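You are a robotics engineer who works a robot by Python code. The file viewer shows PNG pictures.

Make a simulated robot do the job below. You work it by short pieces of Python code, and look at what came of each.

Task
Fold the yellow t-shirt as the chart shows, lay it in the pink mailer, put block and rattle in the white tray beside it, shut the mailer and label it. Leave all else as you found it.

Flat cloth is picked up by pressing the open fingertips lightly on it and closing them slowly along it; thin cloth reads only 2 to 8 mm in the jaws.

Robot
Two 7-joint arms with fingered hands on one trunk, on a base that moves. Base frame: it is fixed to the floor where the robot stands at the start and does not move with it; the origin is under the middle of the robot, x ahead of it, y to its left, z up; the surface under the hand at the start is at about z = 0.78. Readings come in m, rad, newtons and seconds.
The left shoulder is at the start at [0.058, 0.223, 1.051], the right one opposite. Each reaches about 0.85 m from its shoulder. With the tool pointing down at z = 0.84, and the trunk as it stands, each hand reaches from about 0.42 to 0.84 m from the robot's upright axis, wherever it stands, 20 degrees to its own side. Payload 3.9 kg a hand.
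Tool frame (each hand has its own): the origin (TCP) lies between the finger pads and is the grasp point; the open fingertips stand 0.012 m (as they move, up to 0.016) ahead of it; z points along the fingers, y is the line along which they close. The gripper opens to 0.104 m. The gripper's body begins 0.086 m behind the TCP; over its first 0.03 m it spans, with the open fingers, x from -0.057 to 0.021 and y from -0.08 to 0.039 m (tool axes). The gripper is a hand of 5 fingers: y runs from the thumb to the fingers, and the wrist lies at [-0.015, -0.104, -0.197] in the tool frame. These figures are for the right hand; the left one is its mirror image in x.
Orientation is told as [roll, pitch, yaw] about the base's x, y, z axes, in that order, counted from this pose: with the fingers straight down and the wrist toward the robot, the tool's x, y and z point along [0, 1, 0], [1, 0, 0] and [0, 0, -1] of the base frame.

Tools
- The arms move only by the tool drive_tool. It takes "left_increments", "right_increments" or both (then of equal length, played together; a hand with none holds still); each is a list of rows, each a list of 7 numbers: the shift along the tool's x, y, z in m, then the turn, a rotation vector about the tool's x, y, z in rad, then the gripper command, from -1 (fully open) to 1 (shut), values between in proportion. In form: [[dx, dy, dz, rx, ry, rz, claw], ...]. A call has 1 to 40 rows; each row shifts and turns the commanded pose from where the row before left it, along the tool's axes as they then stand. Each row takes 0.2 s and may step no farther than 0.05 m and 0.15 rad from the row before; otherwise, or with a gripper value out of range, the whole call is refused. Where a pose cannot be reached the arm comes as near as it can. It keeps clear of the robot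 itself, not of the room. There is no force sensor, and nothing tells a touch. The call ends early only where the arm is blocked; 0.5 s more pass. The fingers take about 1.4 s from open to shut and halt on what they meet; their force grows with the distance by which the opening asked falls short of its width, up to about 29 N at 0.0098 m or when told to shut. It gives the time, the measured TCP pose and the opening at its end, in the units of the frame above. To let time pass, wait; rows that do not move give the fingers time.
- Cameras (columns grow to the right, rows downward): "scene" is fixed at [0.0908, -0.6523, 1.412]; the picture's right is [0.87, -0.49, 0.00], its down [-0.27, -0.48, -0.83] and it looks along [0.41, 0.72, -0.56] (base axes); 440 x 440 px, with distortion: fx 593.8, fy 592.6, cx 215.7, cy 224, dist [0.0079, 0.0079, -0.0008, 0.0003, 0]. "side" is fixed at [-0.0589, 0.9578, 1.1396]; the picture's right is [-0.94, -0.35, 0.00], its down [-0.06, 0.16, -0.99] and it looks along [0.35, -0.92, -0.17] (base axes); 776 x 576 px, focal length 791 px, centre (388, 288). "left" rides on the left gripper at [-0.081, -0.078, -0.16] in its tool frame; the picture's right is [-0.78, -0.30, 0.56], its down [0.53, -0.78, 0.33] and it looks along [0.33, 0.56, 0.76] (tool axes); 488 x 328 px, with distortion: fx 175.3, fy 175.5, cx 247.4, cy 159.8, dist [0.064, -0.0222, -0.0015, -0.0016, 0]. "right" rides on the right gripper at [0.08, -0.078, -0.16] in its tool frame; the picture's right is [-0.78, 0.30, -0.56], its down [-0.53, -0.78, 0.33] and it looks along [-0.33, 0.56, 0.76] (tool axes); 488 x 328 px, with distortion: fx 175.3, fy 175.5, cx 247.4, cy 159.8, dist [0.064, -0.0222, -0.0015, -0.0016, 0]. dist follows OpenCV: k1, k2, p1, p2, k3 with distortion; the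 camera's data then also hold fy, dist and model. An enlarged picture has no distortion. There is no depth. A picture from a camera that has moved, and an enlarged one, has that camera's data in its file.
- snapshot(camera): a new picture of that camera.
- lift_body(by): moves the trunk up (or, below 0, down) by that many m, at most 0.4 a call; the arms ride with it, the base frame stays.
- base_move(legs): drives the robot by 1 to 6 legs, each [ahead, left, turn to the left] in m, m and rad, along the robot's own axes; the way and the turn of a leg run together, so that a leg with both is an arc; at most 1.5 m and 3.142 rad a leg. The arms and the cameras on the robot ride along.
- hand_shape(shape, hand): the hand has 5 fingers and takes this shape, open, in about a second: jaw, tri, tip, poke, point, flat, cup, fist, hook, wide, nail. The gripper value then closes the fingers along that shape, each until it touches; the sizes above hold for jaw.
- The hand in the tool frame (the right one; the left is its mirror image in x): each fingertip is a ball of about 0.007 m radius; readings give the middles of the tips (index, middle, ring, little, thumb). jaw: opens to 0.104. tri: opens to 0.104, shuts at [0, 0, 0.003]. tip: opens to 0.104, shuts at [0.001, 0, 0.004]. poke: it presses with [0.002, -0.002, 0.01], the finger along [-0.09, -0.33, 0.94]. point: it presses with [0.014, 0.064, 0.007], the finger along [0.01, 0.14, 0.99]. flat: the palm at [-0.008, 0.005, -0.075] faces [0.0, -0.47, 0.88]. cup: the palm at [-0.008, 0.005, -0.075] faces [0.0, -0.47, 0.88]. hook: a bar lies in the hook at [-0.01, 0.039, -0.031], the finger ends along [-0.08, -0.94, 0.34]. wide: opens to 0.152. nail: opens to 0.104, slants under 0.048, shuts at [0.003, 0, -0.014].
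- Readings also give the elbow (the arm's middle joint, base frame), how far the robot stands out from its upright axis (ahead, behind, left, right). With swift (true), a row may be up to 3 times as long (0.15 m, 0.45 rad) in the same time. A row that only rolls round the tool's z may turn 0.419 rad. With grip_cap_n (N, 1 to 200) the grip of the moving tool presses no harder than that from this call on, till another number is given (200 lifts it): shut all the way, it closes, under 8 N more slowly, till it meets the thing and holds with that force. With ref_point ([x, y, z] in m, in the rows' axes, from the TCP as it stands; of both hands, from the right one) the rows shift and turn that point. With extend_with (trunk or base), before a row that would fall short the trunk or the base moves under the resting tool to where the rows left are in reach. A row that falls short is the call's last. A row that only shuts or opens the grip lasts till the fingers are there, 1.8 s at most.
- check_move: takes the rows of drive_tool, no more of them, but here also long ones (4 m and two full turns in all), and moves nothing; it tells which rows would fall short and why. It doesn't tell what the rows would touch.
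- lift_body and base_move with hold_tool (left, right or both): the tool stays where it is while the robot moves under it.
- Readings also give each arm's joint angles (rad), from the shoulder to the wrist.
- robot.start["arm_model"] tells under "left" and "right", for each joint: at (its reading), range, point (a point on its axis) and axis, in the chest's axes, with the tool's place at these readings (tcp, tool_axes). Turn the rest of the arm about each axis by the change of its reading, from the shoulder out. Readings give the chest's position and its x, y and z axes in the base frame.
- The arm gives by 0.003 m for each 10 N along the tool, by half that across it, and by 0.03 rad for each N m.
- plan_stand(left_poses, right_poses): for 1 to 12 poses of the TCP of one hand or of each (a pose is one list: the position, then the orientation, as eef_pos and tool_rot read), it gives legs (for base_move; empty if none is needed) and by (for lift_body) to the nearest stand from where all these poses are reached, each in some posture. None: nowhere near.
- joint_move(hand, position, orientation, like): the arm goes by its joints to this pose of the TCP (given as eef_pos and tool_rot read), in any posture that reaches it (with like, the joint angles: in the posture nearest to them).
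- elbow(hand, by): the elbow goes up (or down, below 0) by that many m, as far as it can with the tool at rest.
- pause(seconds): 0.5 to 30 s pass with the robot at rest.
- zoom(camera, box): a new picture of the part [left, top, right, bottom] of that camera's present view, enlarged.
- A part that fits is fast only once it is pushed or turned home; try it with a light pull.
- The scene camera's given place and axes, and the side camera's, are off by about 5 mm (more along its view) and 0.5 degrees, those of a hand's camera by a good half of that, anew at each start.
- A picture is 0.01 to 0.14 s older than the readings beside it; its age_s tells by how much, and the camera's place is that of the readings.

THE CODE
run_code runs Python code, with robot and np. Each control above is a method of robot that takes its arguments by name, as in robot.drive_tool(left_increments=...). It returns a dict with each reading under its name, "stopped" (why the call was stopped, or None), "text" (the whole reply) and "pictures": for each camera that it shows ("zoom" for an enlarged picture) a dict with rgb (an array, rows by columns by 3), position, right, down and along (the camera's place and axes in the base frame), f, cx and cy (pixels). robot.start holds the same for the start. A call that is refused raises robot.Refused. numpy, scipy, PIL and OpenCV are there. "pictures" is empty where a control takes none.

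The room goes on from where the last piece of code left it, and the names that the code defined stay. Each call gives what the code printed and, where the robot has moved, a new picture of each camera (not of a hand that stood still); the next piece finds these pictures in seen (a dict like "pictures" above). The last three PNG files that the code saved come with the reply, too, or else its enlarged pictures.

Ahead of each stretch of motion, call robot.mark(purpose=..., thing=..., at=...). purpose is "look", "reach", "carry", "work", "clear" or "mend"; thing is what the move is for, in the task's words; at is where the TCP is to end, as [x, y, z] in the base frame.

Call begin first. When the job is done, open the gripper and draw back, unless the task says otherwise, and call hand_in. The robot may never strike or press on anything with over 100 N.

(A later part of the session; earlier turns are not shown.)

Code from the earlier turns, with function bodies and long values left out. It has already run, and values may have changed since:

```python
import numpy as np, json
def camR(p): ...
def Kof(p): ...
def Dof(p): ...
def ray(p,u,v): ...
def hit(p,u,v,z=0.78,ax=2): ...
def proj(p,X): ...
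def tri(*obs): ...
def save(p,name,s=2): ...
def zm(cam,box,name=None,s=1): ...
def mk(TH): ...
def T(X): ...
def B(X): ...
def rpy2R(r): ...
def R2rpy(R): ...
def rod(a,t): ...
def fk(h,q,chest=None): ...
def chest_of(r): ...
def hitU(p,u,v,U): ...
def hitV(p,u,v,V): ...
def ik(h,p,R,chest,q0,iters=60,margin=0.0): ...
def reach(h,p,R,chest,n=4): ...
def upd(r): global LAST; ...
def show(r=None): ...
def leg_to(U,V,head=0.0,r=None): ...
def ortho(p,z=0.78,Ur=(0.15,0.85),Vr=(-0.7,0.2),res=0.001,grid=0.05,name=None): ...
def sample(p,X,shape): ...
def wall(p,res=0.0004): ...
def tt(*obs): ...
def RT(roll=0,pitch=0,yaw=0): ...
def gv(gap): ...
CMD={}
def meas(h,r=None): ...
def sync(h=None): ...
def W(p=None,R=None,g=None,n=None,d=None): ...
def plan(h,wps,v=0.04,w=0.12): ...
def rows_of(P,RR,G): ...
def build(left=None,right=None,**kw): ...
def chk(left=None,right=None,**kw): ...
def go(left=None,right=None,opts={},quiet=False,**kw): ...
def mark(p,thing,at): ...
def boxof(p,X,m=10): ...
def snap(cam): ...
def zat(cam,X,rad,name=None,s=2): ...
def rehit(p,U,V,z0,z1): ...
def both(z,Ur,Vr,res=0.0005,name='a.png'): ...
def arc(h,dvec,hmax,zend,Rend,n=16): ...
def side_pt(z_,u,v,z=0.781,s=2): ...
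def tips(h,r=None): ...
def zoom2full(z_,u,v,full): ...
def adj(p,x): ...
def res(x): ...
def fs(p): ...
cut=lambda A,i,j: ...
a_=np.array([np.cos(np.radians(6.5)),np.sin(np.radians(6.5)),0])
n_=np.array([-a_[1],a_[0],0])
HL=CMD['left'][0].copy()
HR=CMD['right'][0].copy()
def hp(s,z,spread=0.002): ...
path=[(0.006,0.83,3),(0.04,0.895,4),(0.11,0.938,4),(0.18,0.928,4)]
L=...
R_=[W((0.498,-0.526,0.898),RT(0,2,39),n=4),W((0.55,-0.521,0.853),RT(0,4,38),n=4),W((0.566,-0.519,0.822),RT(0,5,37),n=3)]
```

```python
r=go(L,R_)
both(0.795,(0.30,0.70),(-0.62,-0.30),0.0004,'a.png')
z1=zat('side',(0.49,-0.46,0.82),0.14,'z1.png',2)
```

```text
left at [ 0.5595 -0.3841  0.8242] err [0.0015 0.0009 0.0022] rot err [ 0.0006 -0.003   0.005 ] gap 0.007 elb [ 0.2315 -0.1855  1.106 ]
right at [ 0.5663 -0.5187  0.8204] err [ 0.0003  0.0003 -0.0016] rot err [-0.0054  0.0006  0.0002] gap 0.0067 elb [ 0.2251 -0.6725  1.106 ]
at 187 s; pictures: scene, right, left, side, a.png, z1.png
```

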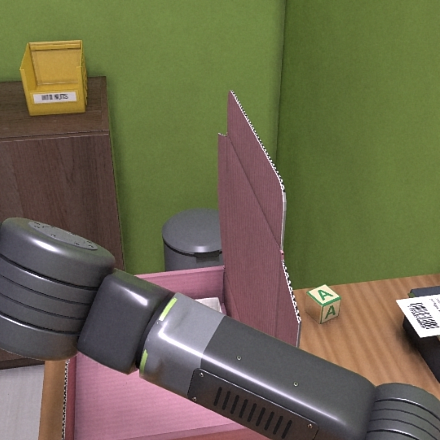

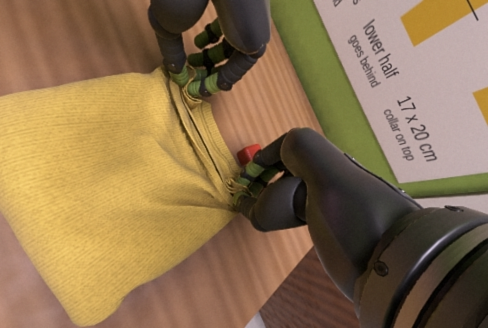

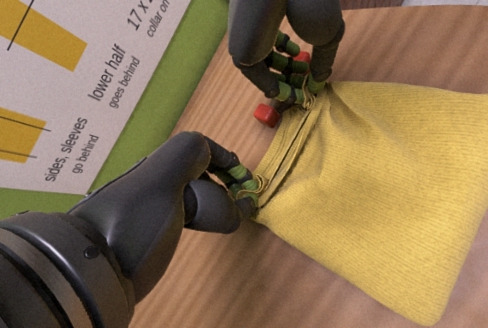

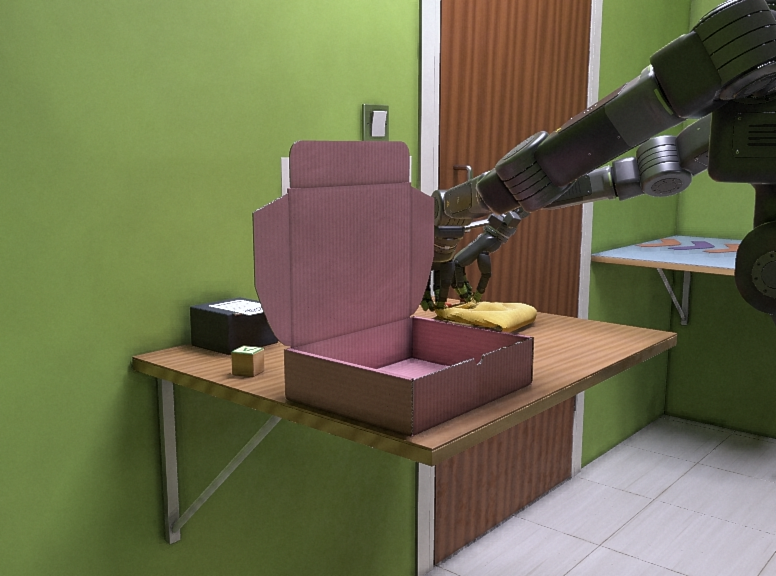

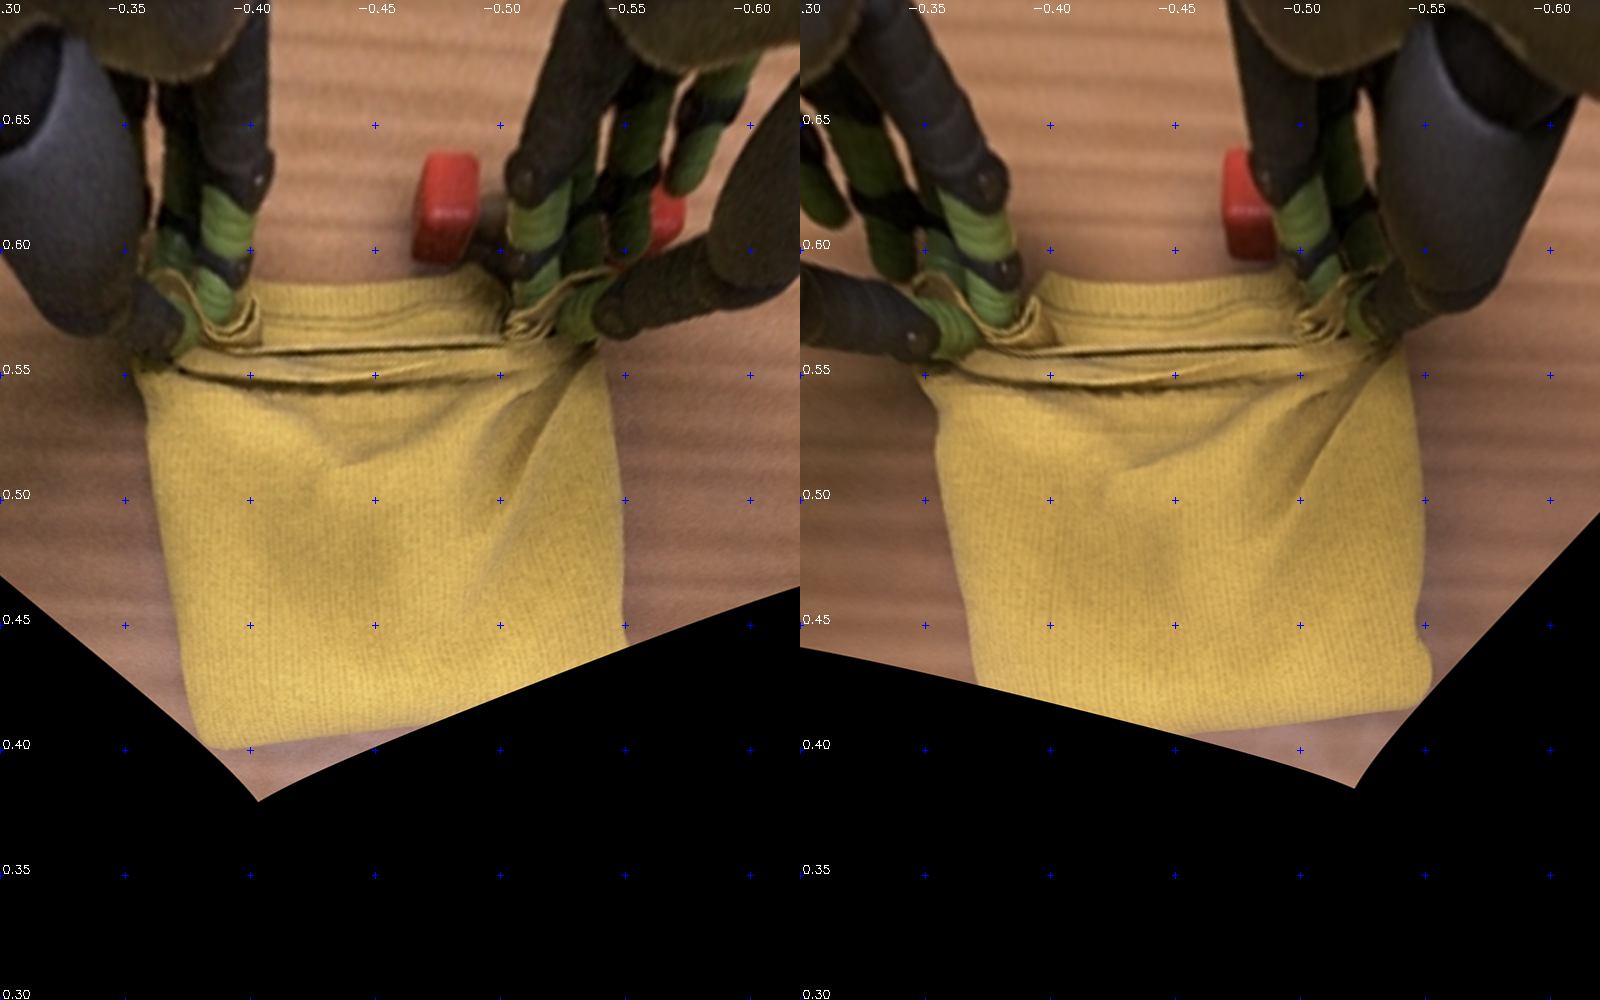

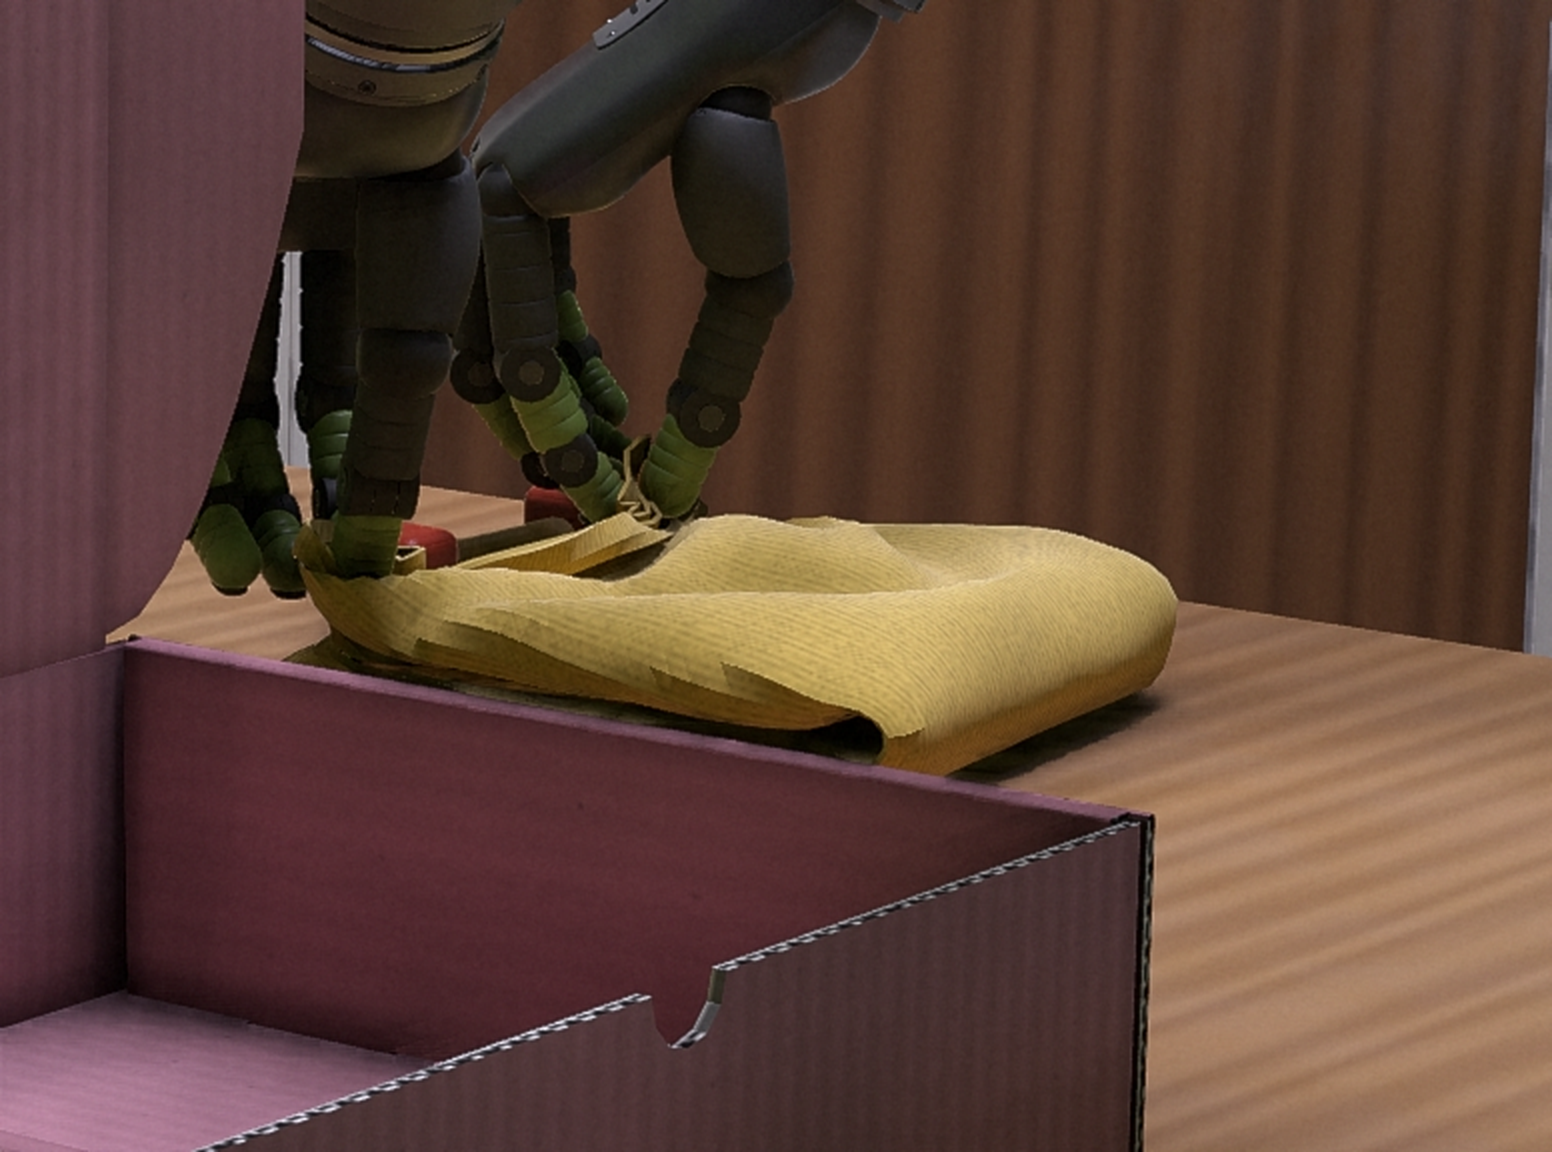

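```python
mark('work','yellow t-shirt, press the fold and slide it off the rattle',(0.52,-0.523,0.80))
L=[W((0.554,-0.389,0.801),RT(0,8,-30),n=4),W((0.550,-0.389,0.7985),n=1),W((0.513,-0.390,0.7985),n=6)]
R_=[W((0.558,-0.519,0.802),RT(0,8,37),n=4),W((0.554,-0.519,0.7995),n=1),W((0.514,-0.520,0.7995),n=6)]
r=go(L,R_)
both(0.79,(0.30,0.70),(-0.62,-0.30),0.0004,'a.png')
z1=zat('side',(0.47,-0.46,0.82),0.14,'z1.png',2)
```

```text
left at [ 0.5132 -0.3889  0.8012] err [0.0002 0.0011 0.0027] rot err [ 0.0041 -0.0008  0.0066] gap 0.007 elb [ 0.2295 -0.1533  1.103 ]
right at [ 0.5139 -0.5201  0.7993] err [-0.0001 -0.0001 -0.0002] rot err [-0.0064  0.0019 -0.0016] gap 0.0067 elb [ 0.2005 -0.7133  1.086 ]
at 190 s; pictures: scene, right, left, side, a.png, z1.png
```

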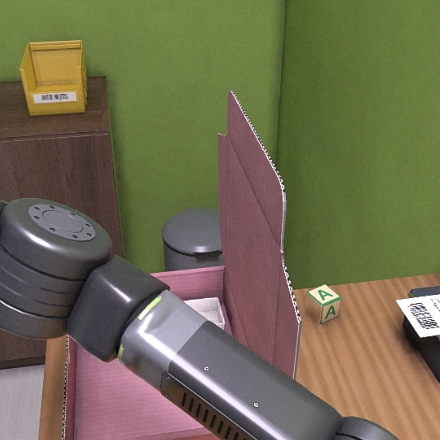

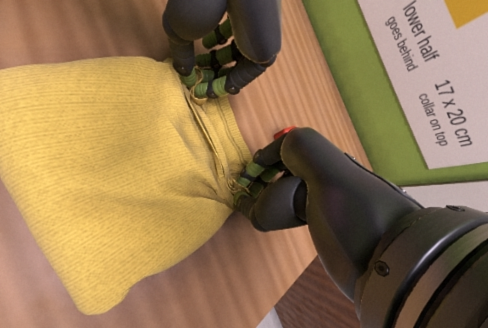

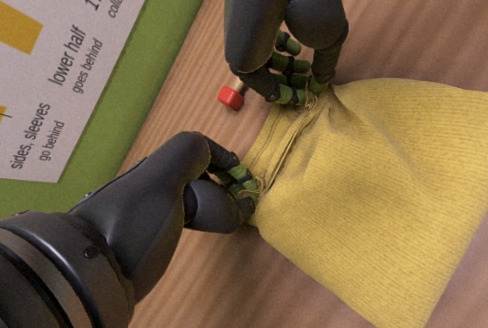

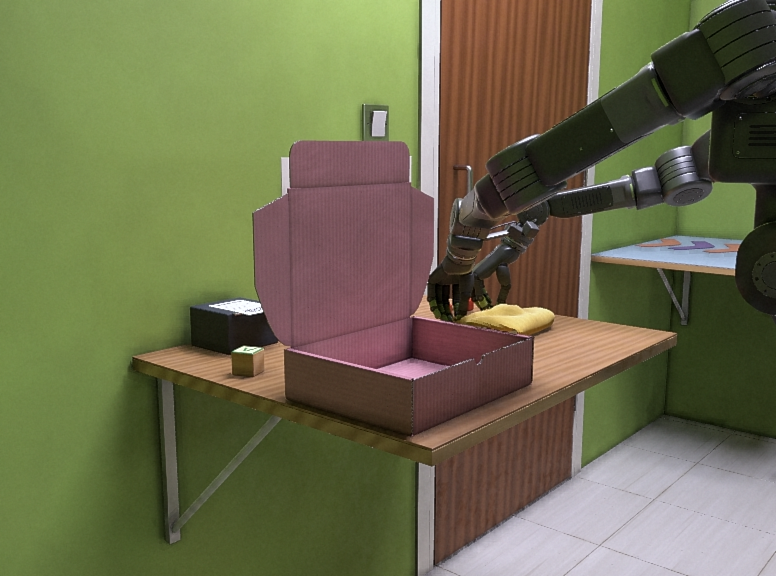

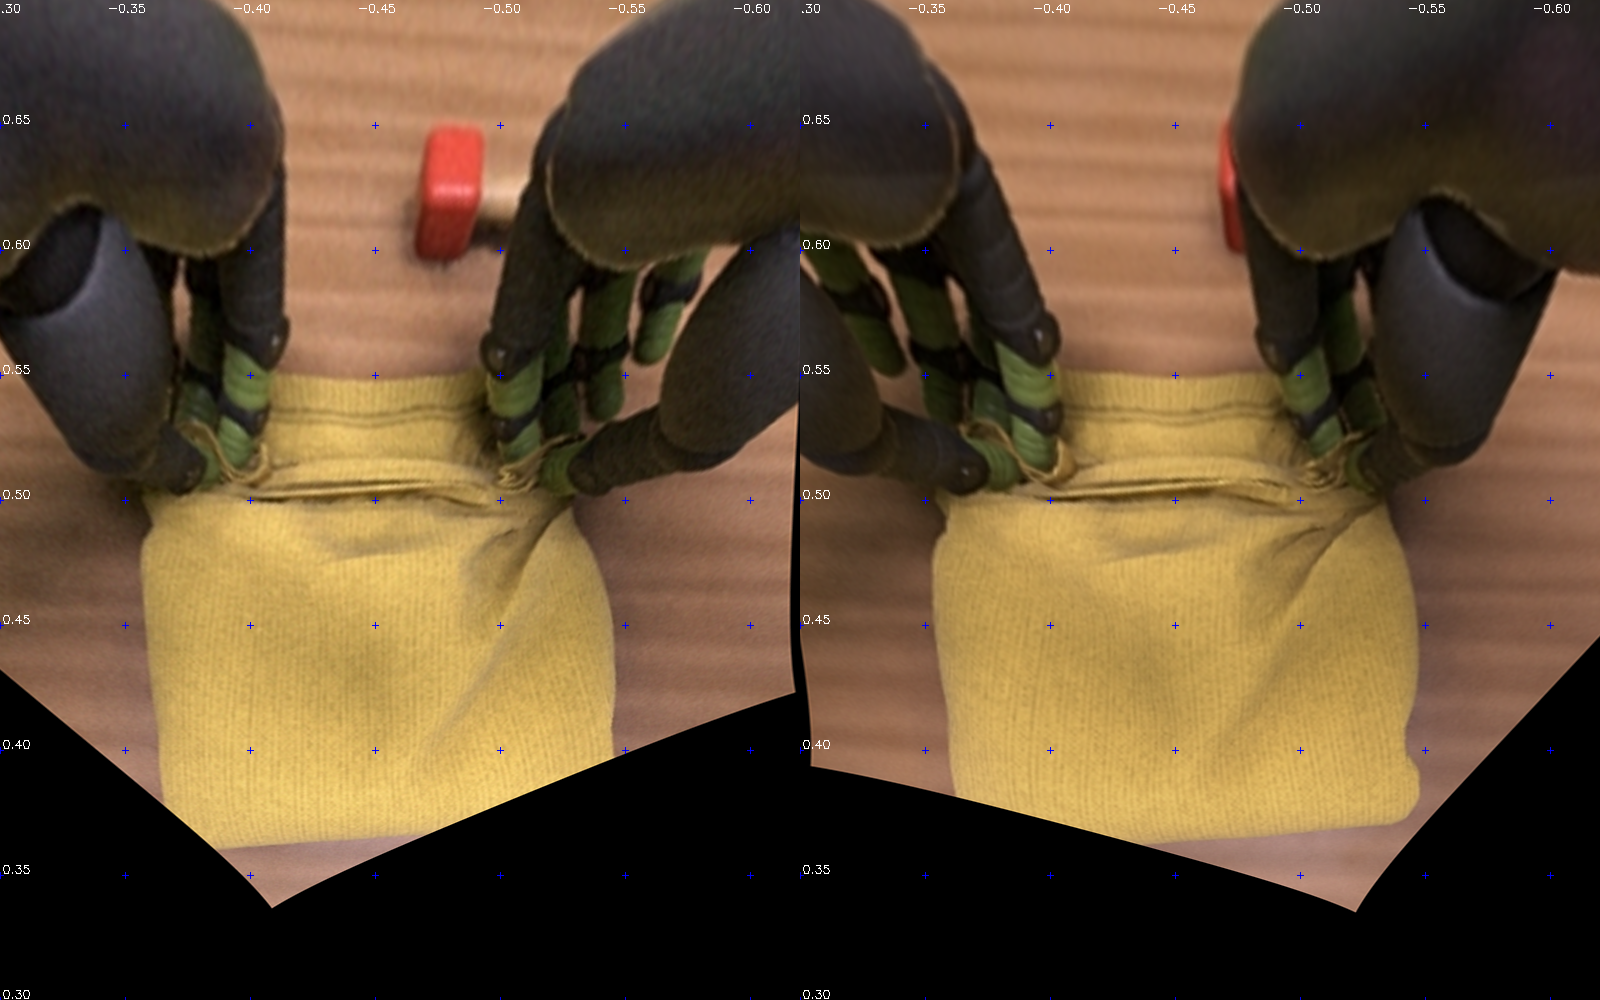

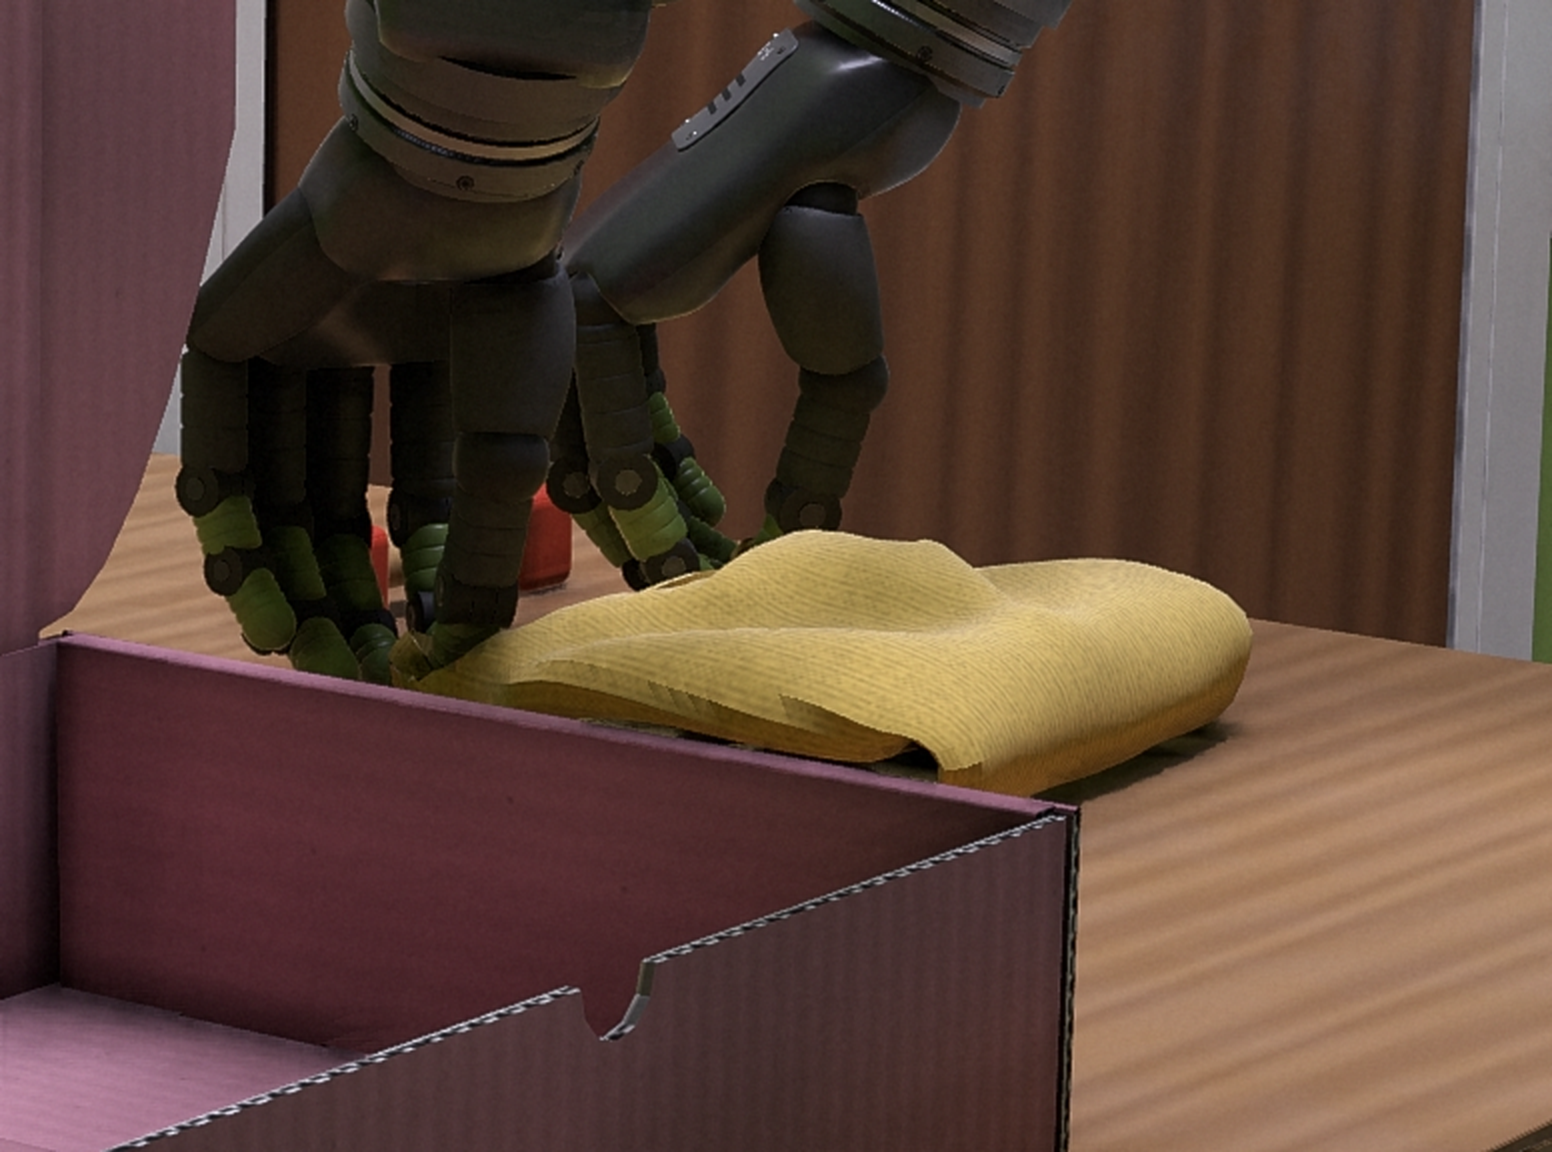

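```python
mark('clear','yellow t-shirt',(0.53,-0.51,0.86))
L=[W((0.516,-0.391,0.808),n=2),W((0.521,-0.394,0.812),g=gv(0.022),n=4),W((0.529,-0.396,0.83),n=2),W((0.53,-0.392,0.865),RT(0,3,-31),gv(0.05),n=4)]
R_=[W((0.517,-0.518,0.808),n=2),W((0.522,-0.515,0.812),g=gv(0.022),n=4),W((0.530,-0.513,0.83),n=2),W((0.532,-0.516,0.865),RT(0,3,36),gv(0.05),n=4)]
r=go(L,R_)
both(0.795,(0.30,0.70),(-0.62,-0.30),0.0004,'a.png')
z1=zat('side',(0.47,-0.46,0.82),0.14,'z1.png',2)
z2=zat('left',(0.52,-0.46,0.80),0.09,'z2.png',3)
```

```text
left at [ 0.5305 -0.3913  0.867 ] err [0.0005 0.0007 0.002 ] rot err [ 0.001  -0.0022  0.0015] gap 0.0496 elb [ 0.2389 -0.1234  1.127 ]
right at [ 0.5319 -0.5158  0.8636] err [-0.0001  0.0002 -0.0014] rot err [-0.0075  0.0052  0.0004] gap 0.0492 elb [ 0.2051 -0.735   1.107 ]
at 193 s; pictures: scene, right, left, side, a.png, z1.png, z2.png
```

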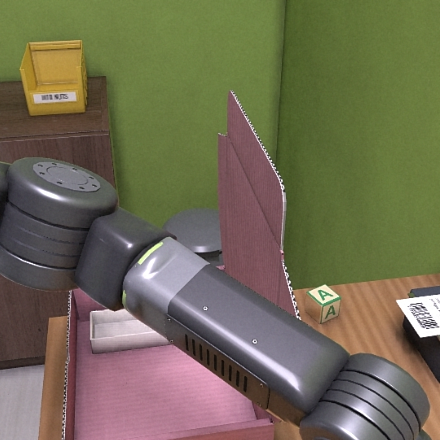

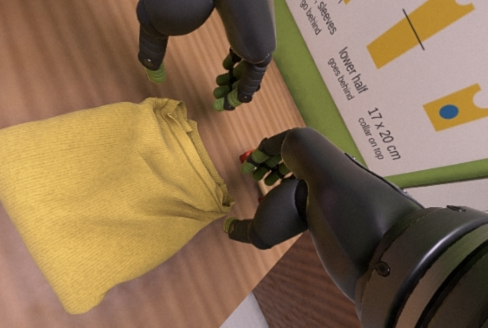

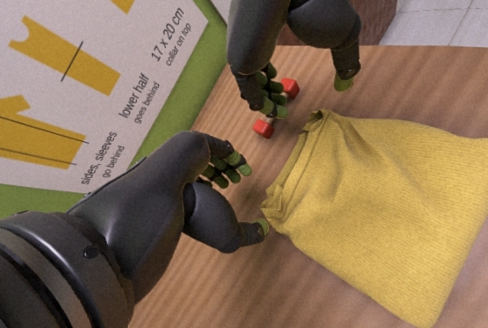

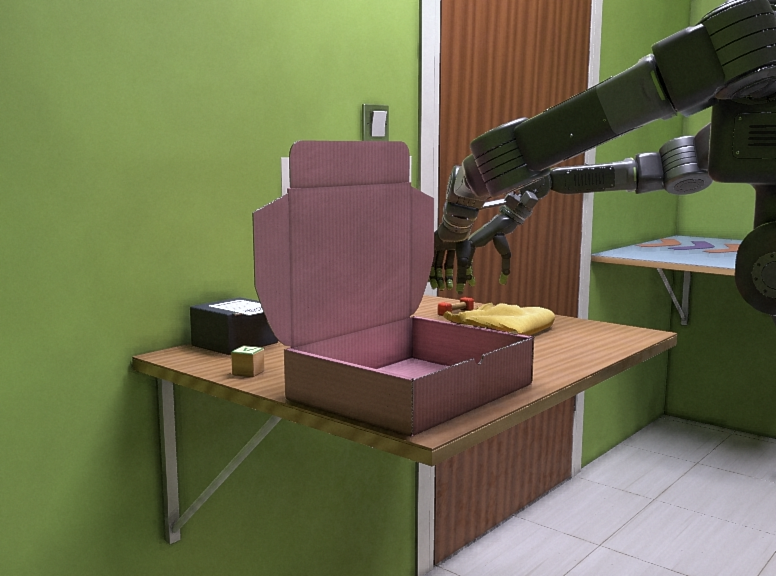

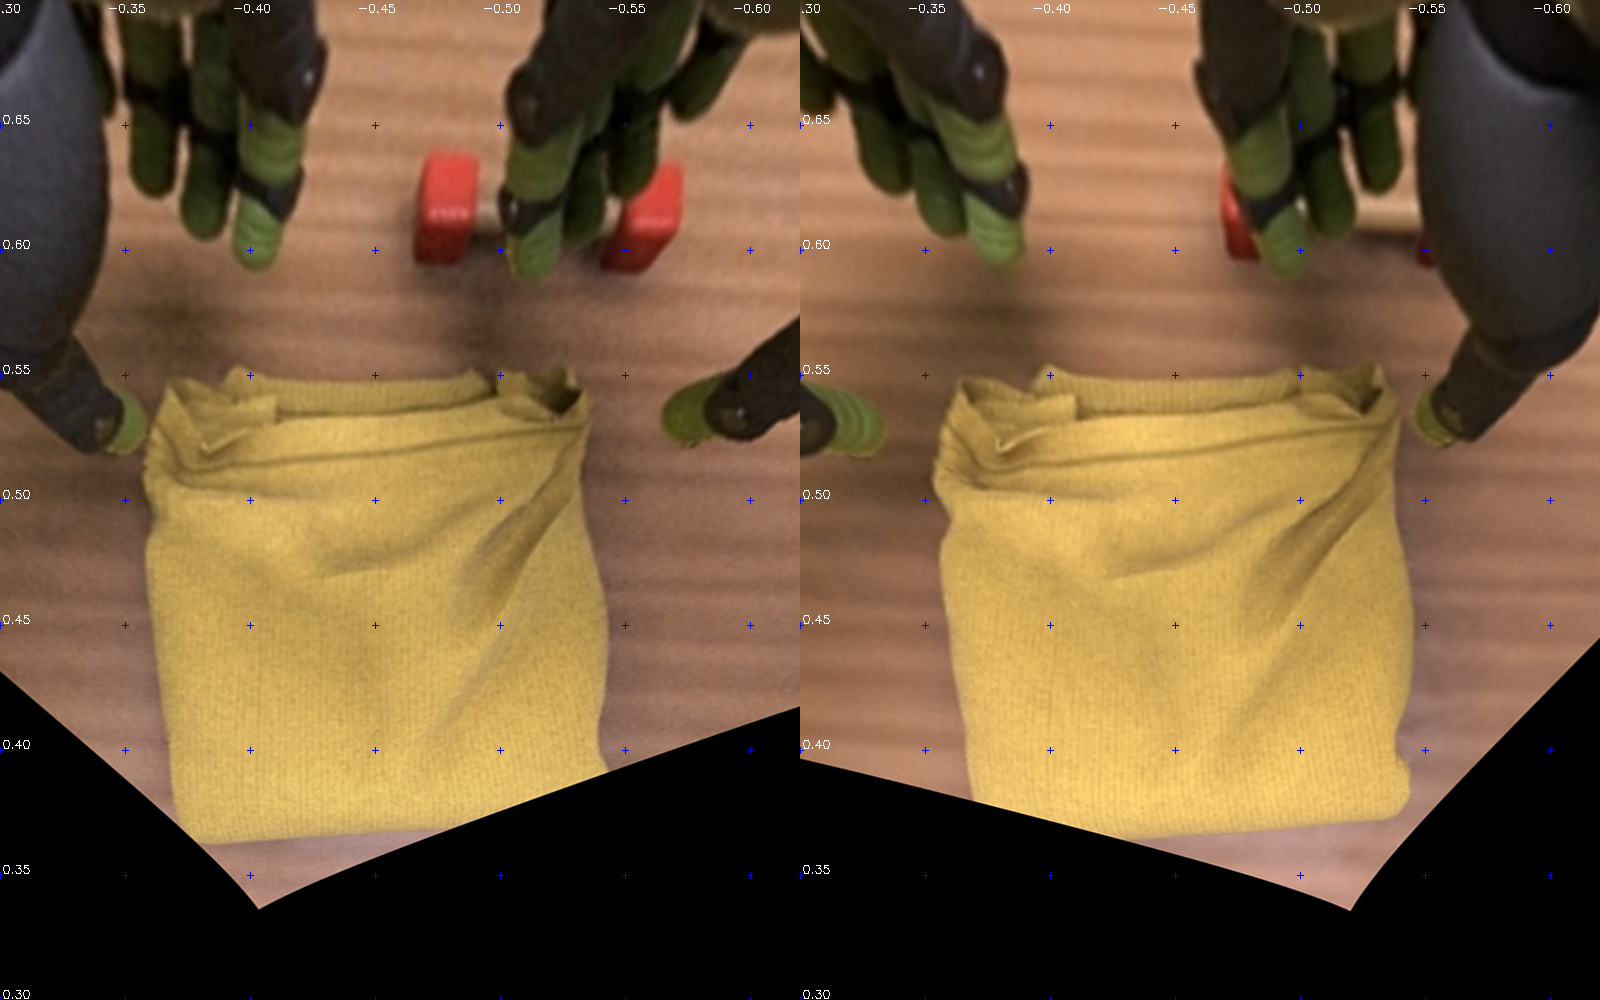

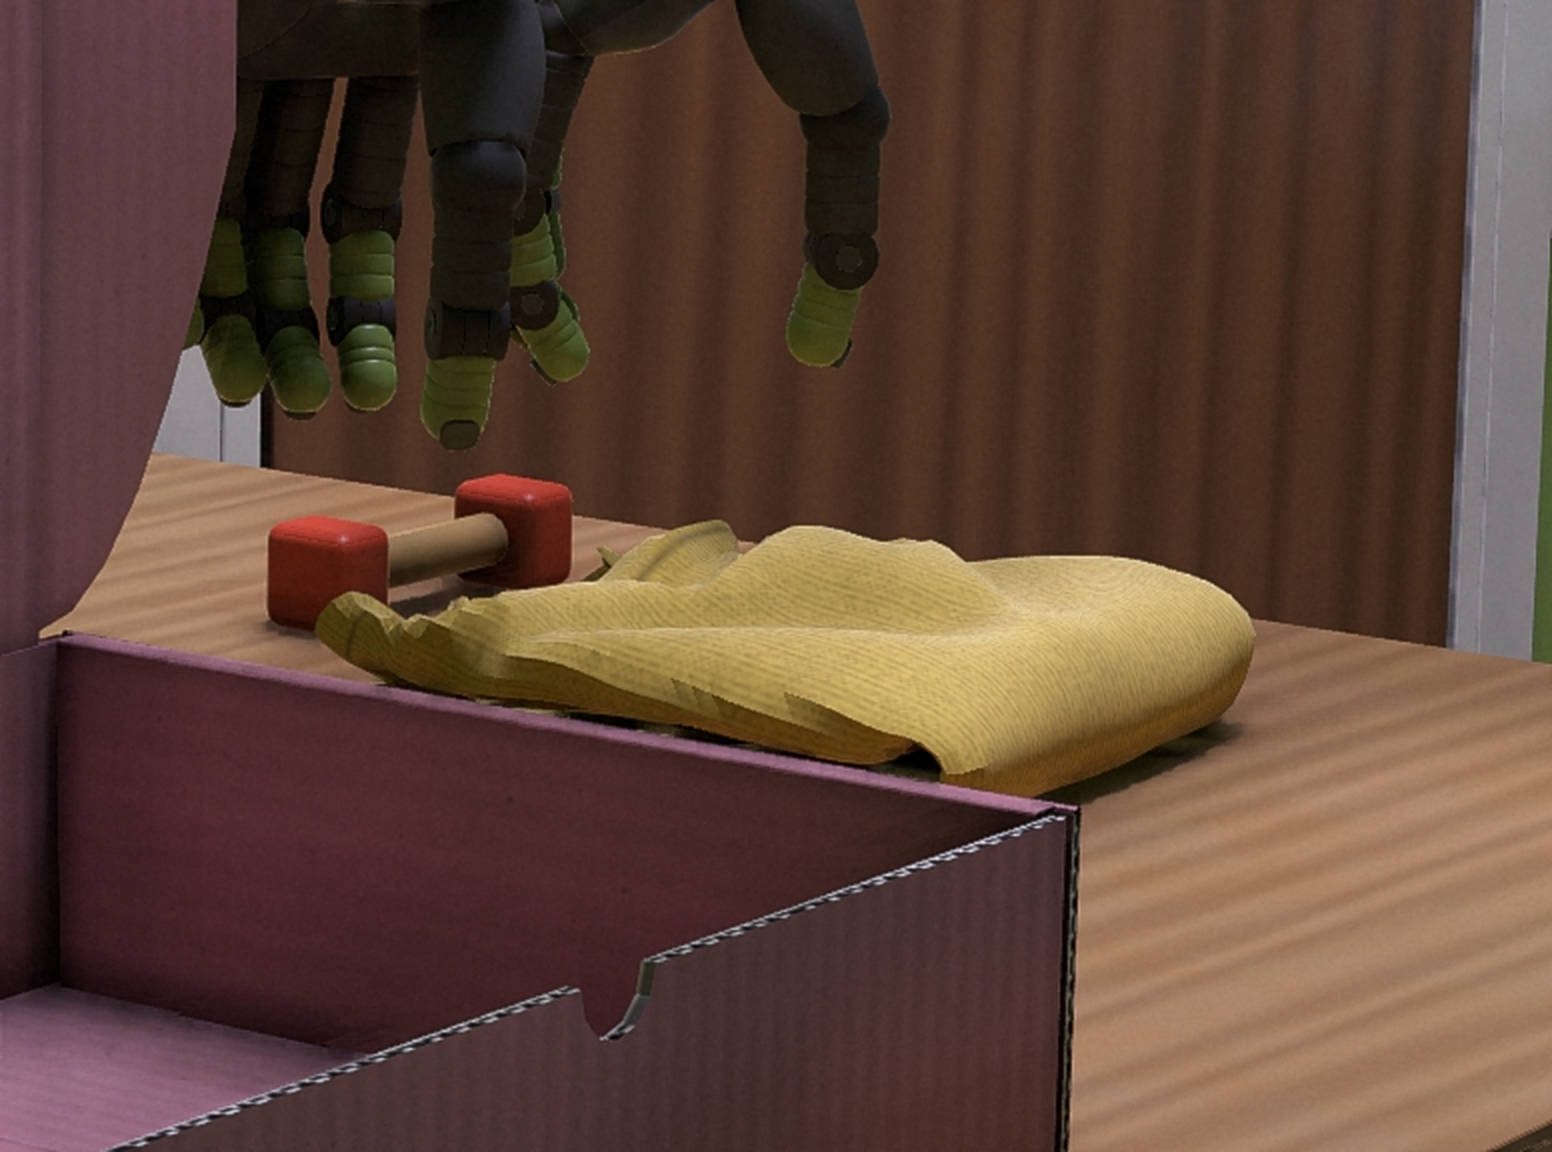

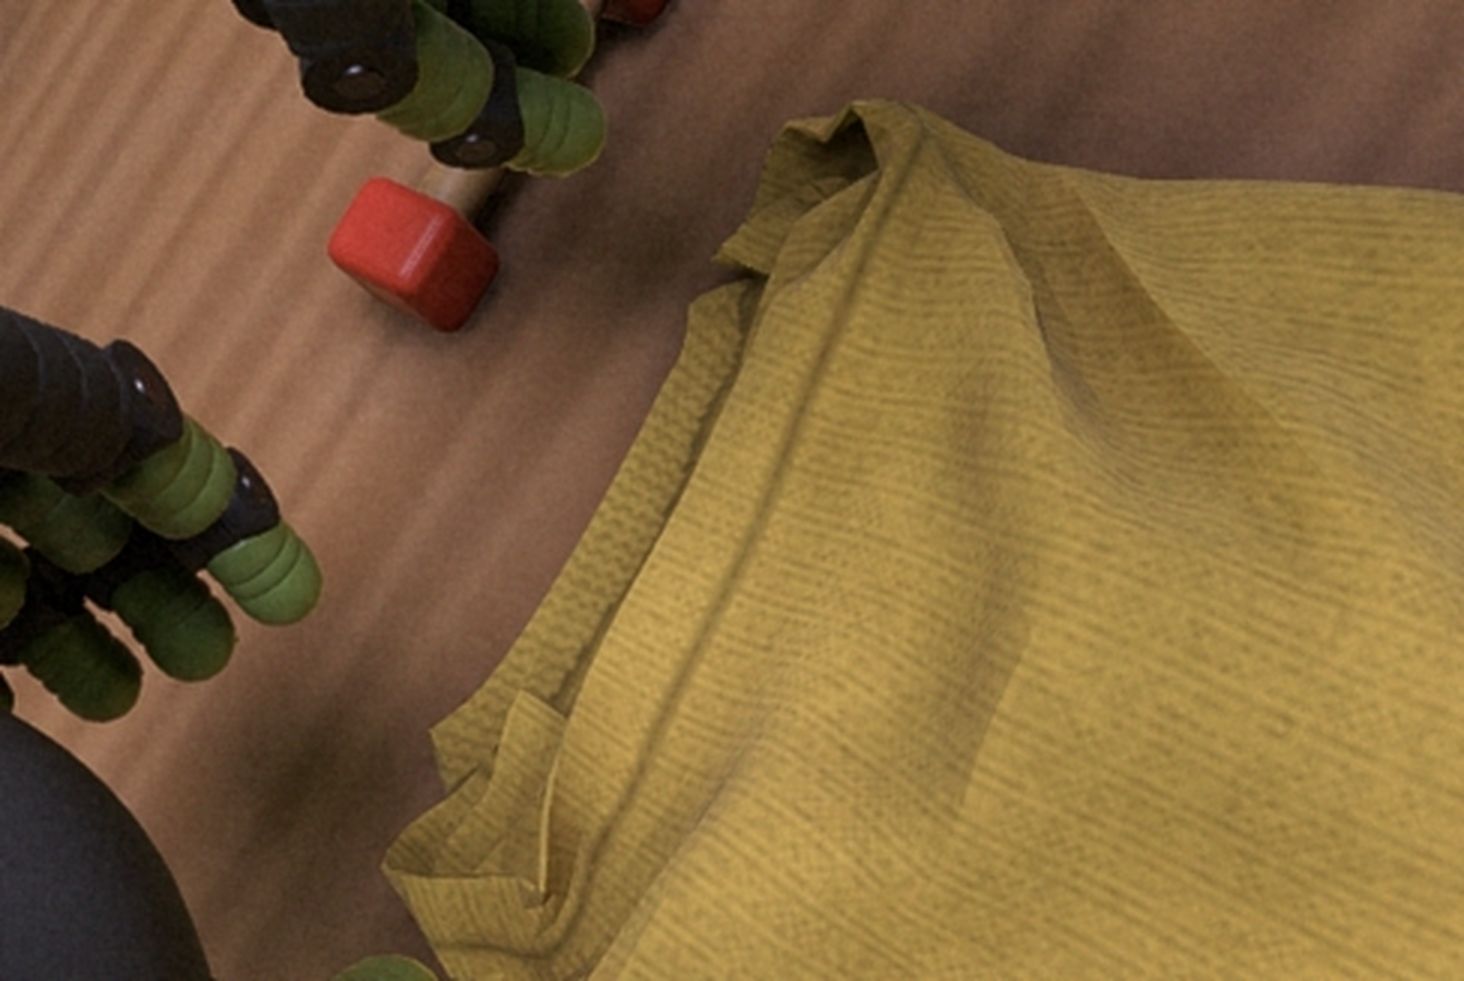

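```python
RL=RT(-7,12,-32);RRr=RT(7,12,35)
L=[W((0.540,-0.395,0.825),RL,gv(0.052),n=3),W((0.540,-0.395,0.7975),n=3),W((0.531,-0.3895,0.7945),g=1.0,n=7),W(n=2)]
R_=[W((0.541,-0.499,0.825),RRr,gv(0.052),n=3),W((0.541,-0.498,0.7985),n=3),W((0.533,-0.5035,0.7955),g=1.0,n=7),W(n=2)]
L2=[W((0.52,-0.389,0.84),RT(-5,5,-32),n=3),W((0.46,-0.385,0.93),RT(-3,-8,-33),n=4),W((0.39,-0.37,1.02),RT(0,-18,-34),n=4),W((0.365,-0.345,1.065),n=3)]
R2=[W((0.522,-0.503,0.84),RT(5,5,35),n=3),W((0.461,-0.499,0.93),RT(3,-8,35),n=4),W((0.39,-0.484,1.02),RT(0,-18,34),n=4),W((0.365,-0.459,1.065),n=3)]
pl=chk(L+L2,R_+R2)
for h in pl:
    P,RR,G=pl[h]; c=np.array([0.08 if h=='right' else -0.081,-0.078,-0.16]); print(h,(P[6]+RR[6]@c).round(3),(P[14]+RR[14]@c).round(3))
```

```text
left_increments 29 max 0.0311 0.066
right_increments 29 max 0.0313 0.067
left hand would fall short: row 5 (row 5: the arm is stretched; short by 0.009 m and 0.0 rad; another posture of the arm reaches the last pose; with extend_with the robot looks for a place from which the rows are in reach)
left fingertips at the last pose, as now bent (base frame): [[0.24, -0.477, 1.073], [0.254, -0.467, 1.073], [0.268, -0.457, 1.077], [0.278, -0.446, 1.089], [0.209, -0.424, 1.054]]
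right fingertips at the last pose, as now bent (base frame): [[0.218, -0.541, 1.07], [0.223, -0.558, 1.07], [0.226, -0.574, 1.075], [0.227, -0.588, 1.086], [0.159, -0.562, 1.052]]
left [ 0.473 -0.425  0.979] [ 0.464 -0.419  0.976]
right [ 0.473 -0.473  0.98 ] [ 0.465 -0.478  0.977]
at 193 s; pictures: scene, side
```

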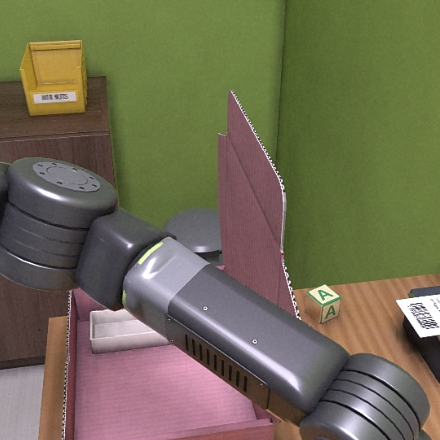

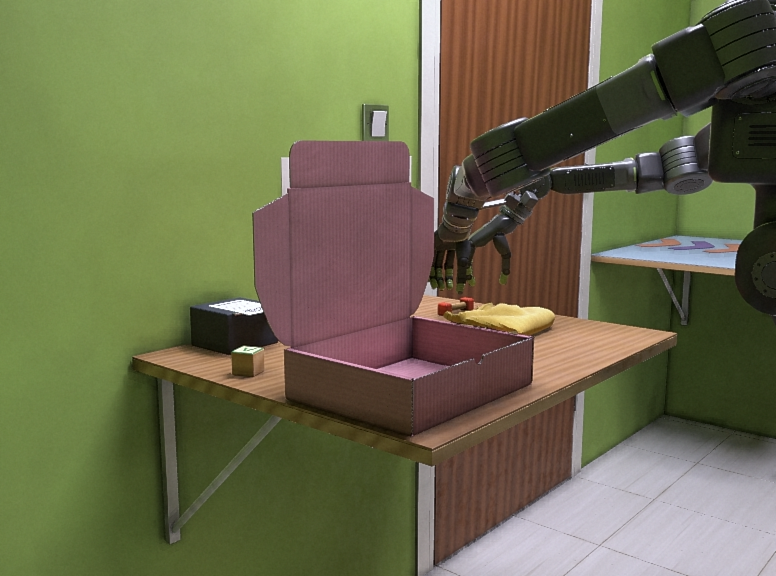

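```python
RL=RT(-7,8.5,-32);RRr=RT(7,9.5,35)
L=[W((0.539,-0.395,0.825),RL,gv(0.052),n=3),W((0.539,-0.395,0.7962),n=3),W((0.530,-0.3895,0.7935),RT(-7,11,-32),g=1.0,n=7),W(n=2)]
R_=[W((0.541,-0.499,0.825),RRr,gv(0.052),n=3),W((0.541,-0.498,0.798),n=3),W((0.533,-0.5035,0.7955),RT(7,11,35),g=1.0,n=7),W(n=2)]
pl=chk(L+L2,R_+R2)
for h in pl:
    P,RR,G=pl[h]; c=np.array([0.08 if h=='right' else -0.081,-0.078,-0.16]); print(h,(P[6]+RR[6]@c).round(3),(P[14]+RR[14]@c).round(3))
```

```text
left_increments 29 max 0.0311 0.058
right_increments 29 max 0.0313 0.057
every row is in reach
left fingertips at the last pose, as now bent (base frame): [[0.24, -0.477, 1.073], [0.254, -0.467, 1.073], [0.268, -0.456, 1.077], [0.278, -0.445, 1.089], [0.208, -0.423, 1.053]]
right fingertips at the last pose, as now bent (base frame): [[0.218, -0.541, 1.07], [0.222, -0.558, 1.07], [0.226, -0.574, 1.075], [0.227, -0.588, 1.086], [0.159, -0.562, 1.052]]
left [ 0.462 -0.419  0.975] [ 0.46  -0.418  0.974]
right [ 0.466 -0.477  0.977] [ 0.462 -0.48   0.976]
at 193 s; pictures: scene, side
```

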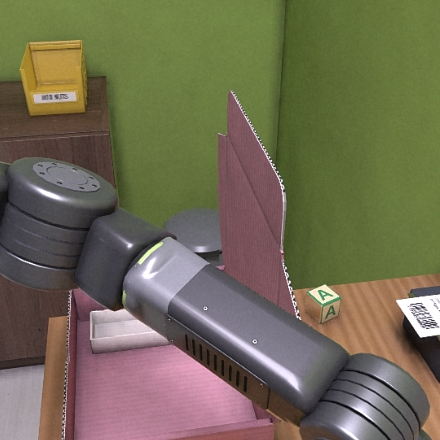

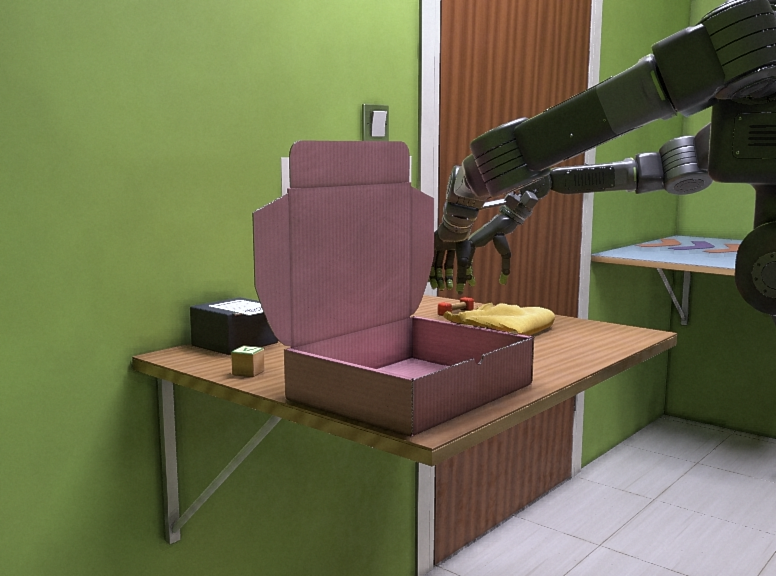

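```python
mark('reach','yellow t-shirt, collar end',(0.533,-0.5035,0.7955))
r=go(L,R_,opts=dict(grip_cap_n=10))
z1=zat('right',(0.53,-0.45,0.80),0.08,'z1.png',3)
z2=zat('left',(0.53,-0.45,0.80),0.08,'z2.png',3)
z3=zat('side',(0.50,-0.45,0.82),0.10,'z3.png',2)
```

```text
left at [ 0.5314 -0.3879  0.7963] err [0.0014 0.0016 0.0028] rot err [ 0.0008 -0.0028  0.0027] gap 0.0 elb [ 0.2333 -0.2051  1.113 ]
right at [ 0.5329 -0.5037  0.795 ] err [-0.0001 -0.0002 -0.0005] rot err [-0.0065  0.0004 -0.0023] gap 0.017 elb [ 0.2232 -0.6583  1.098 ]
at 197 s; pictures: scene, right, left, side, z1.png, z2.png, z3.png
```

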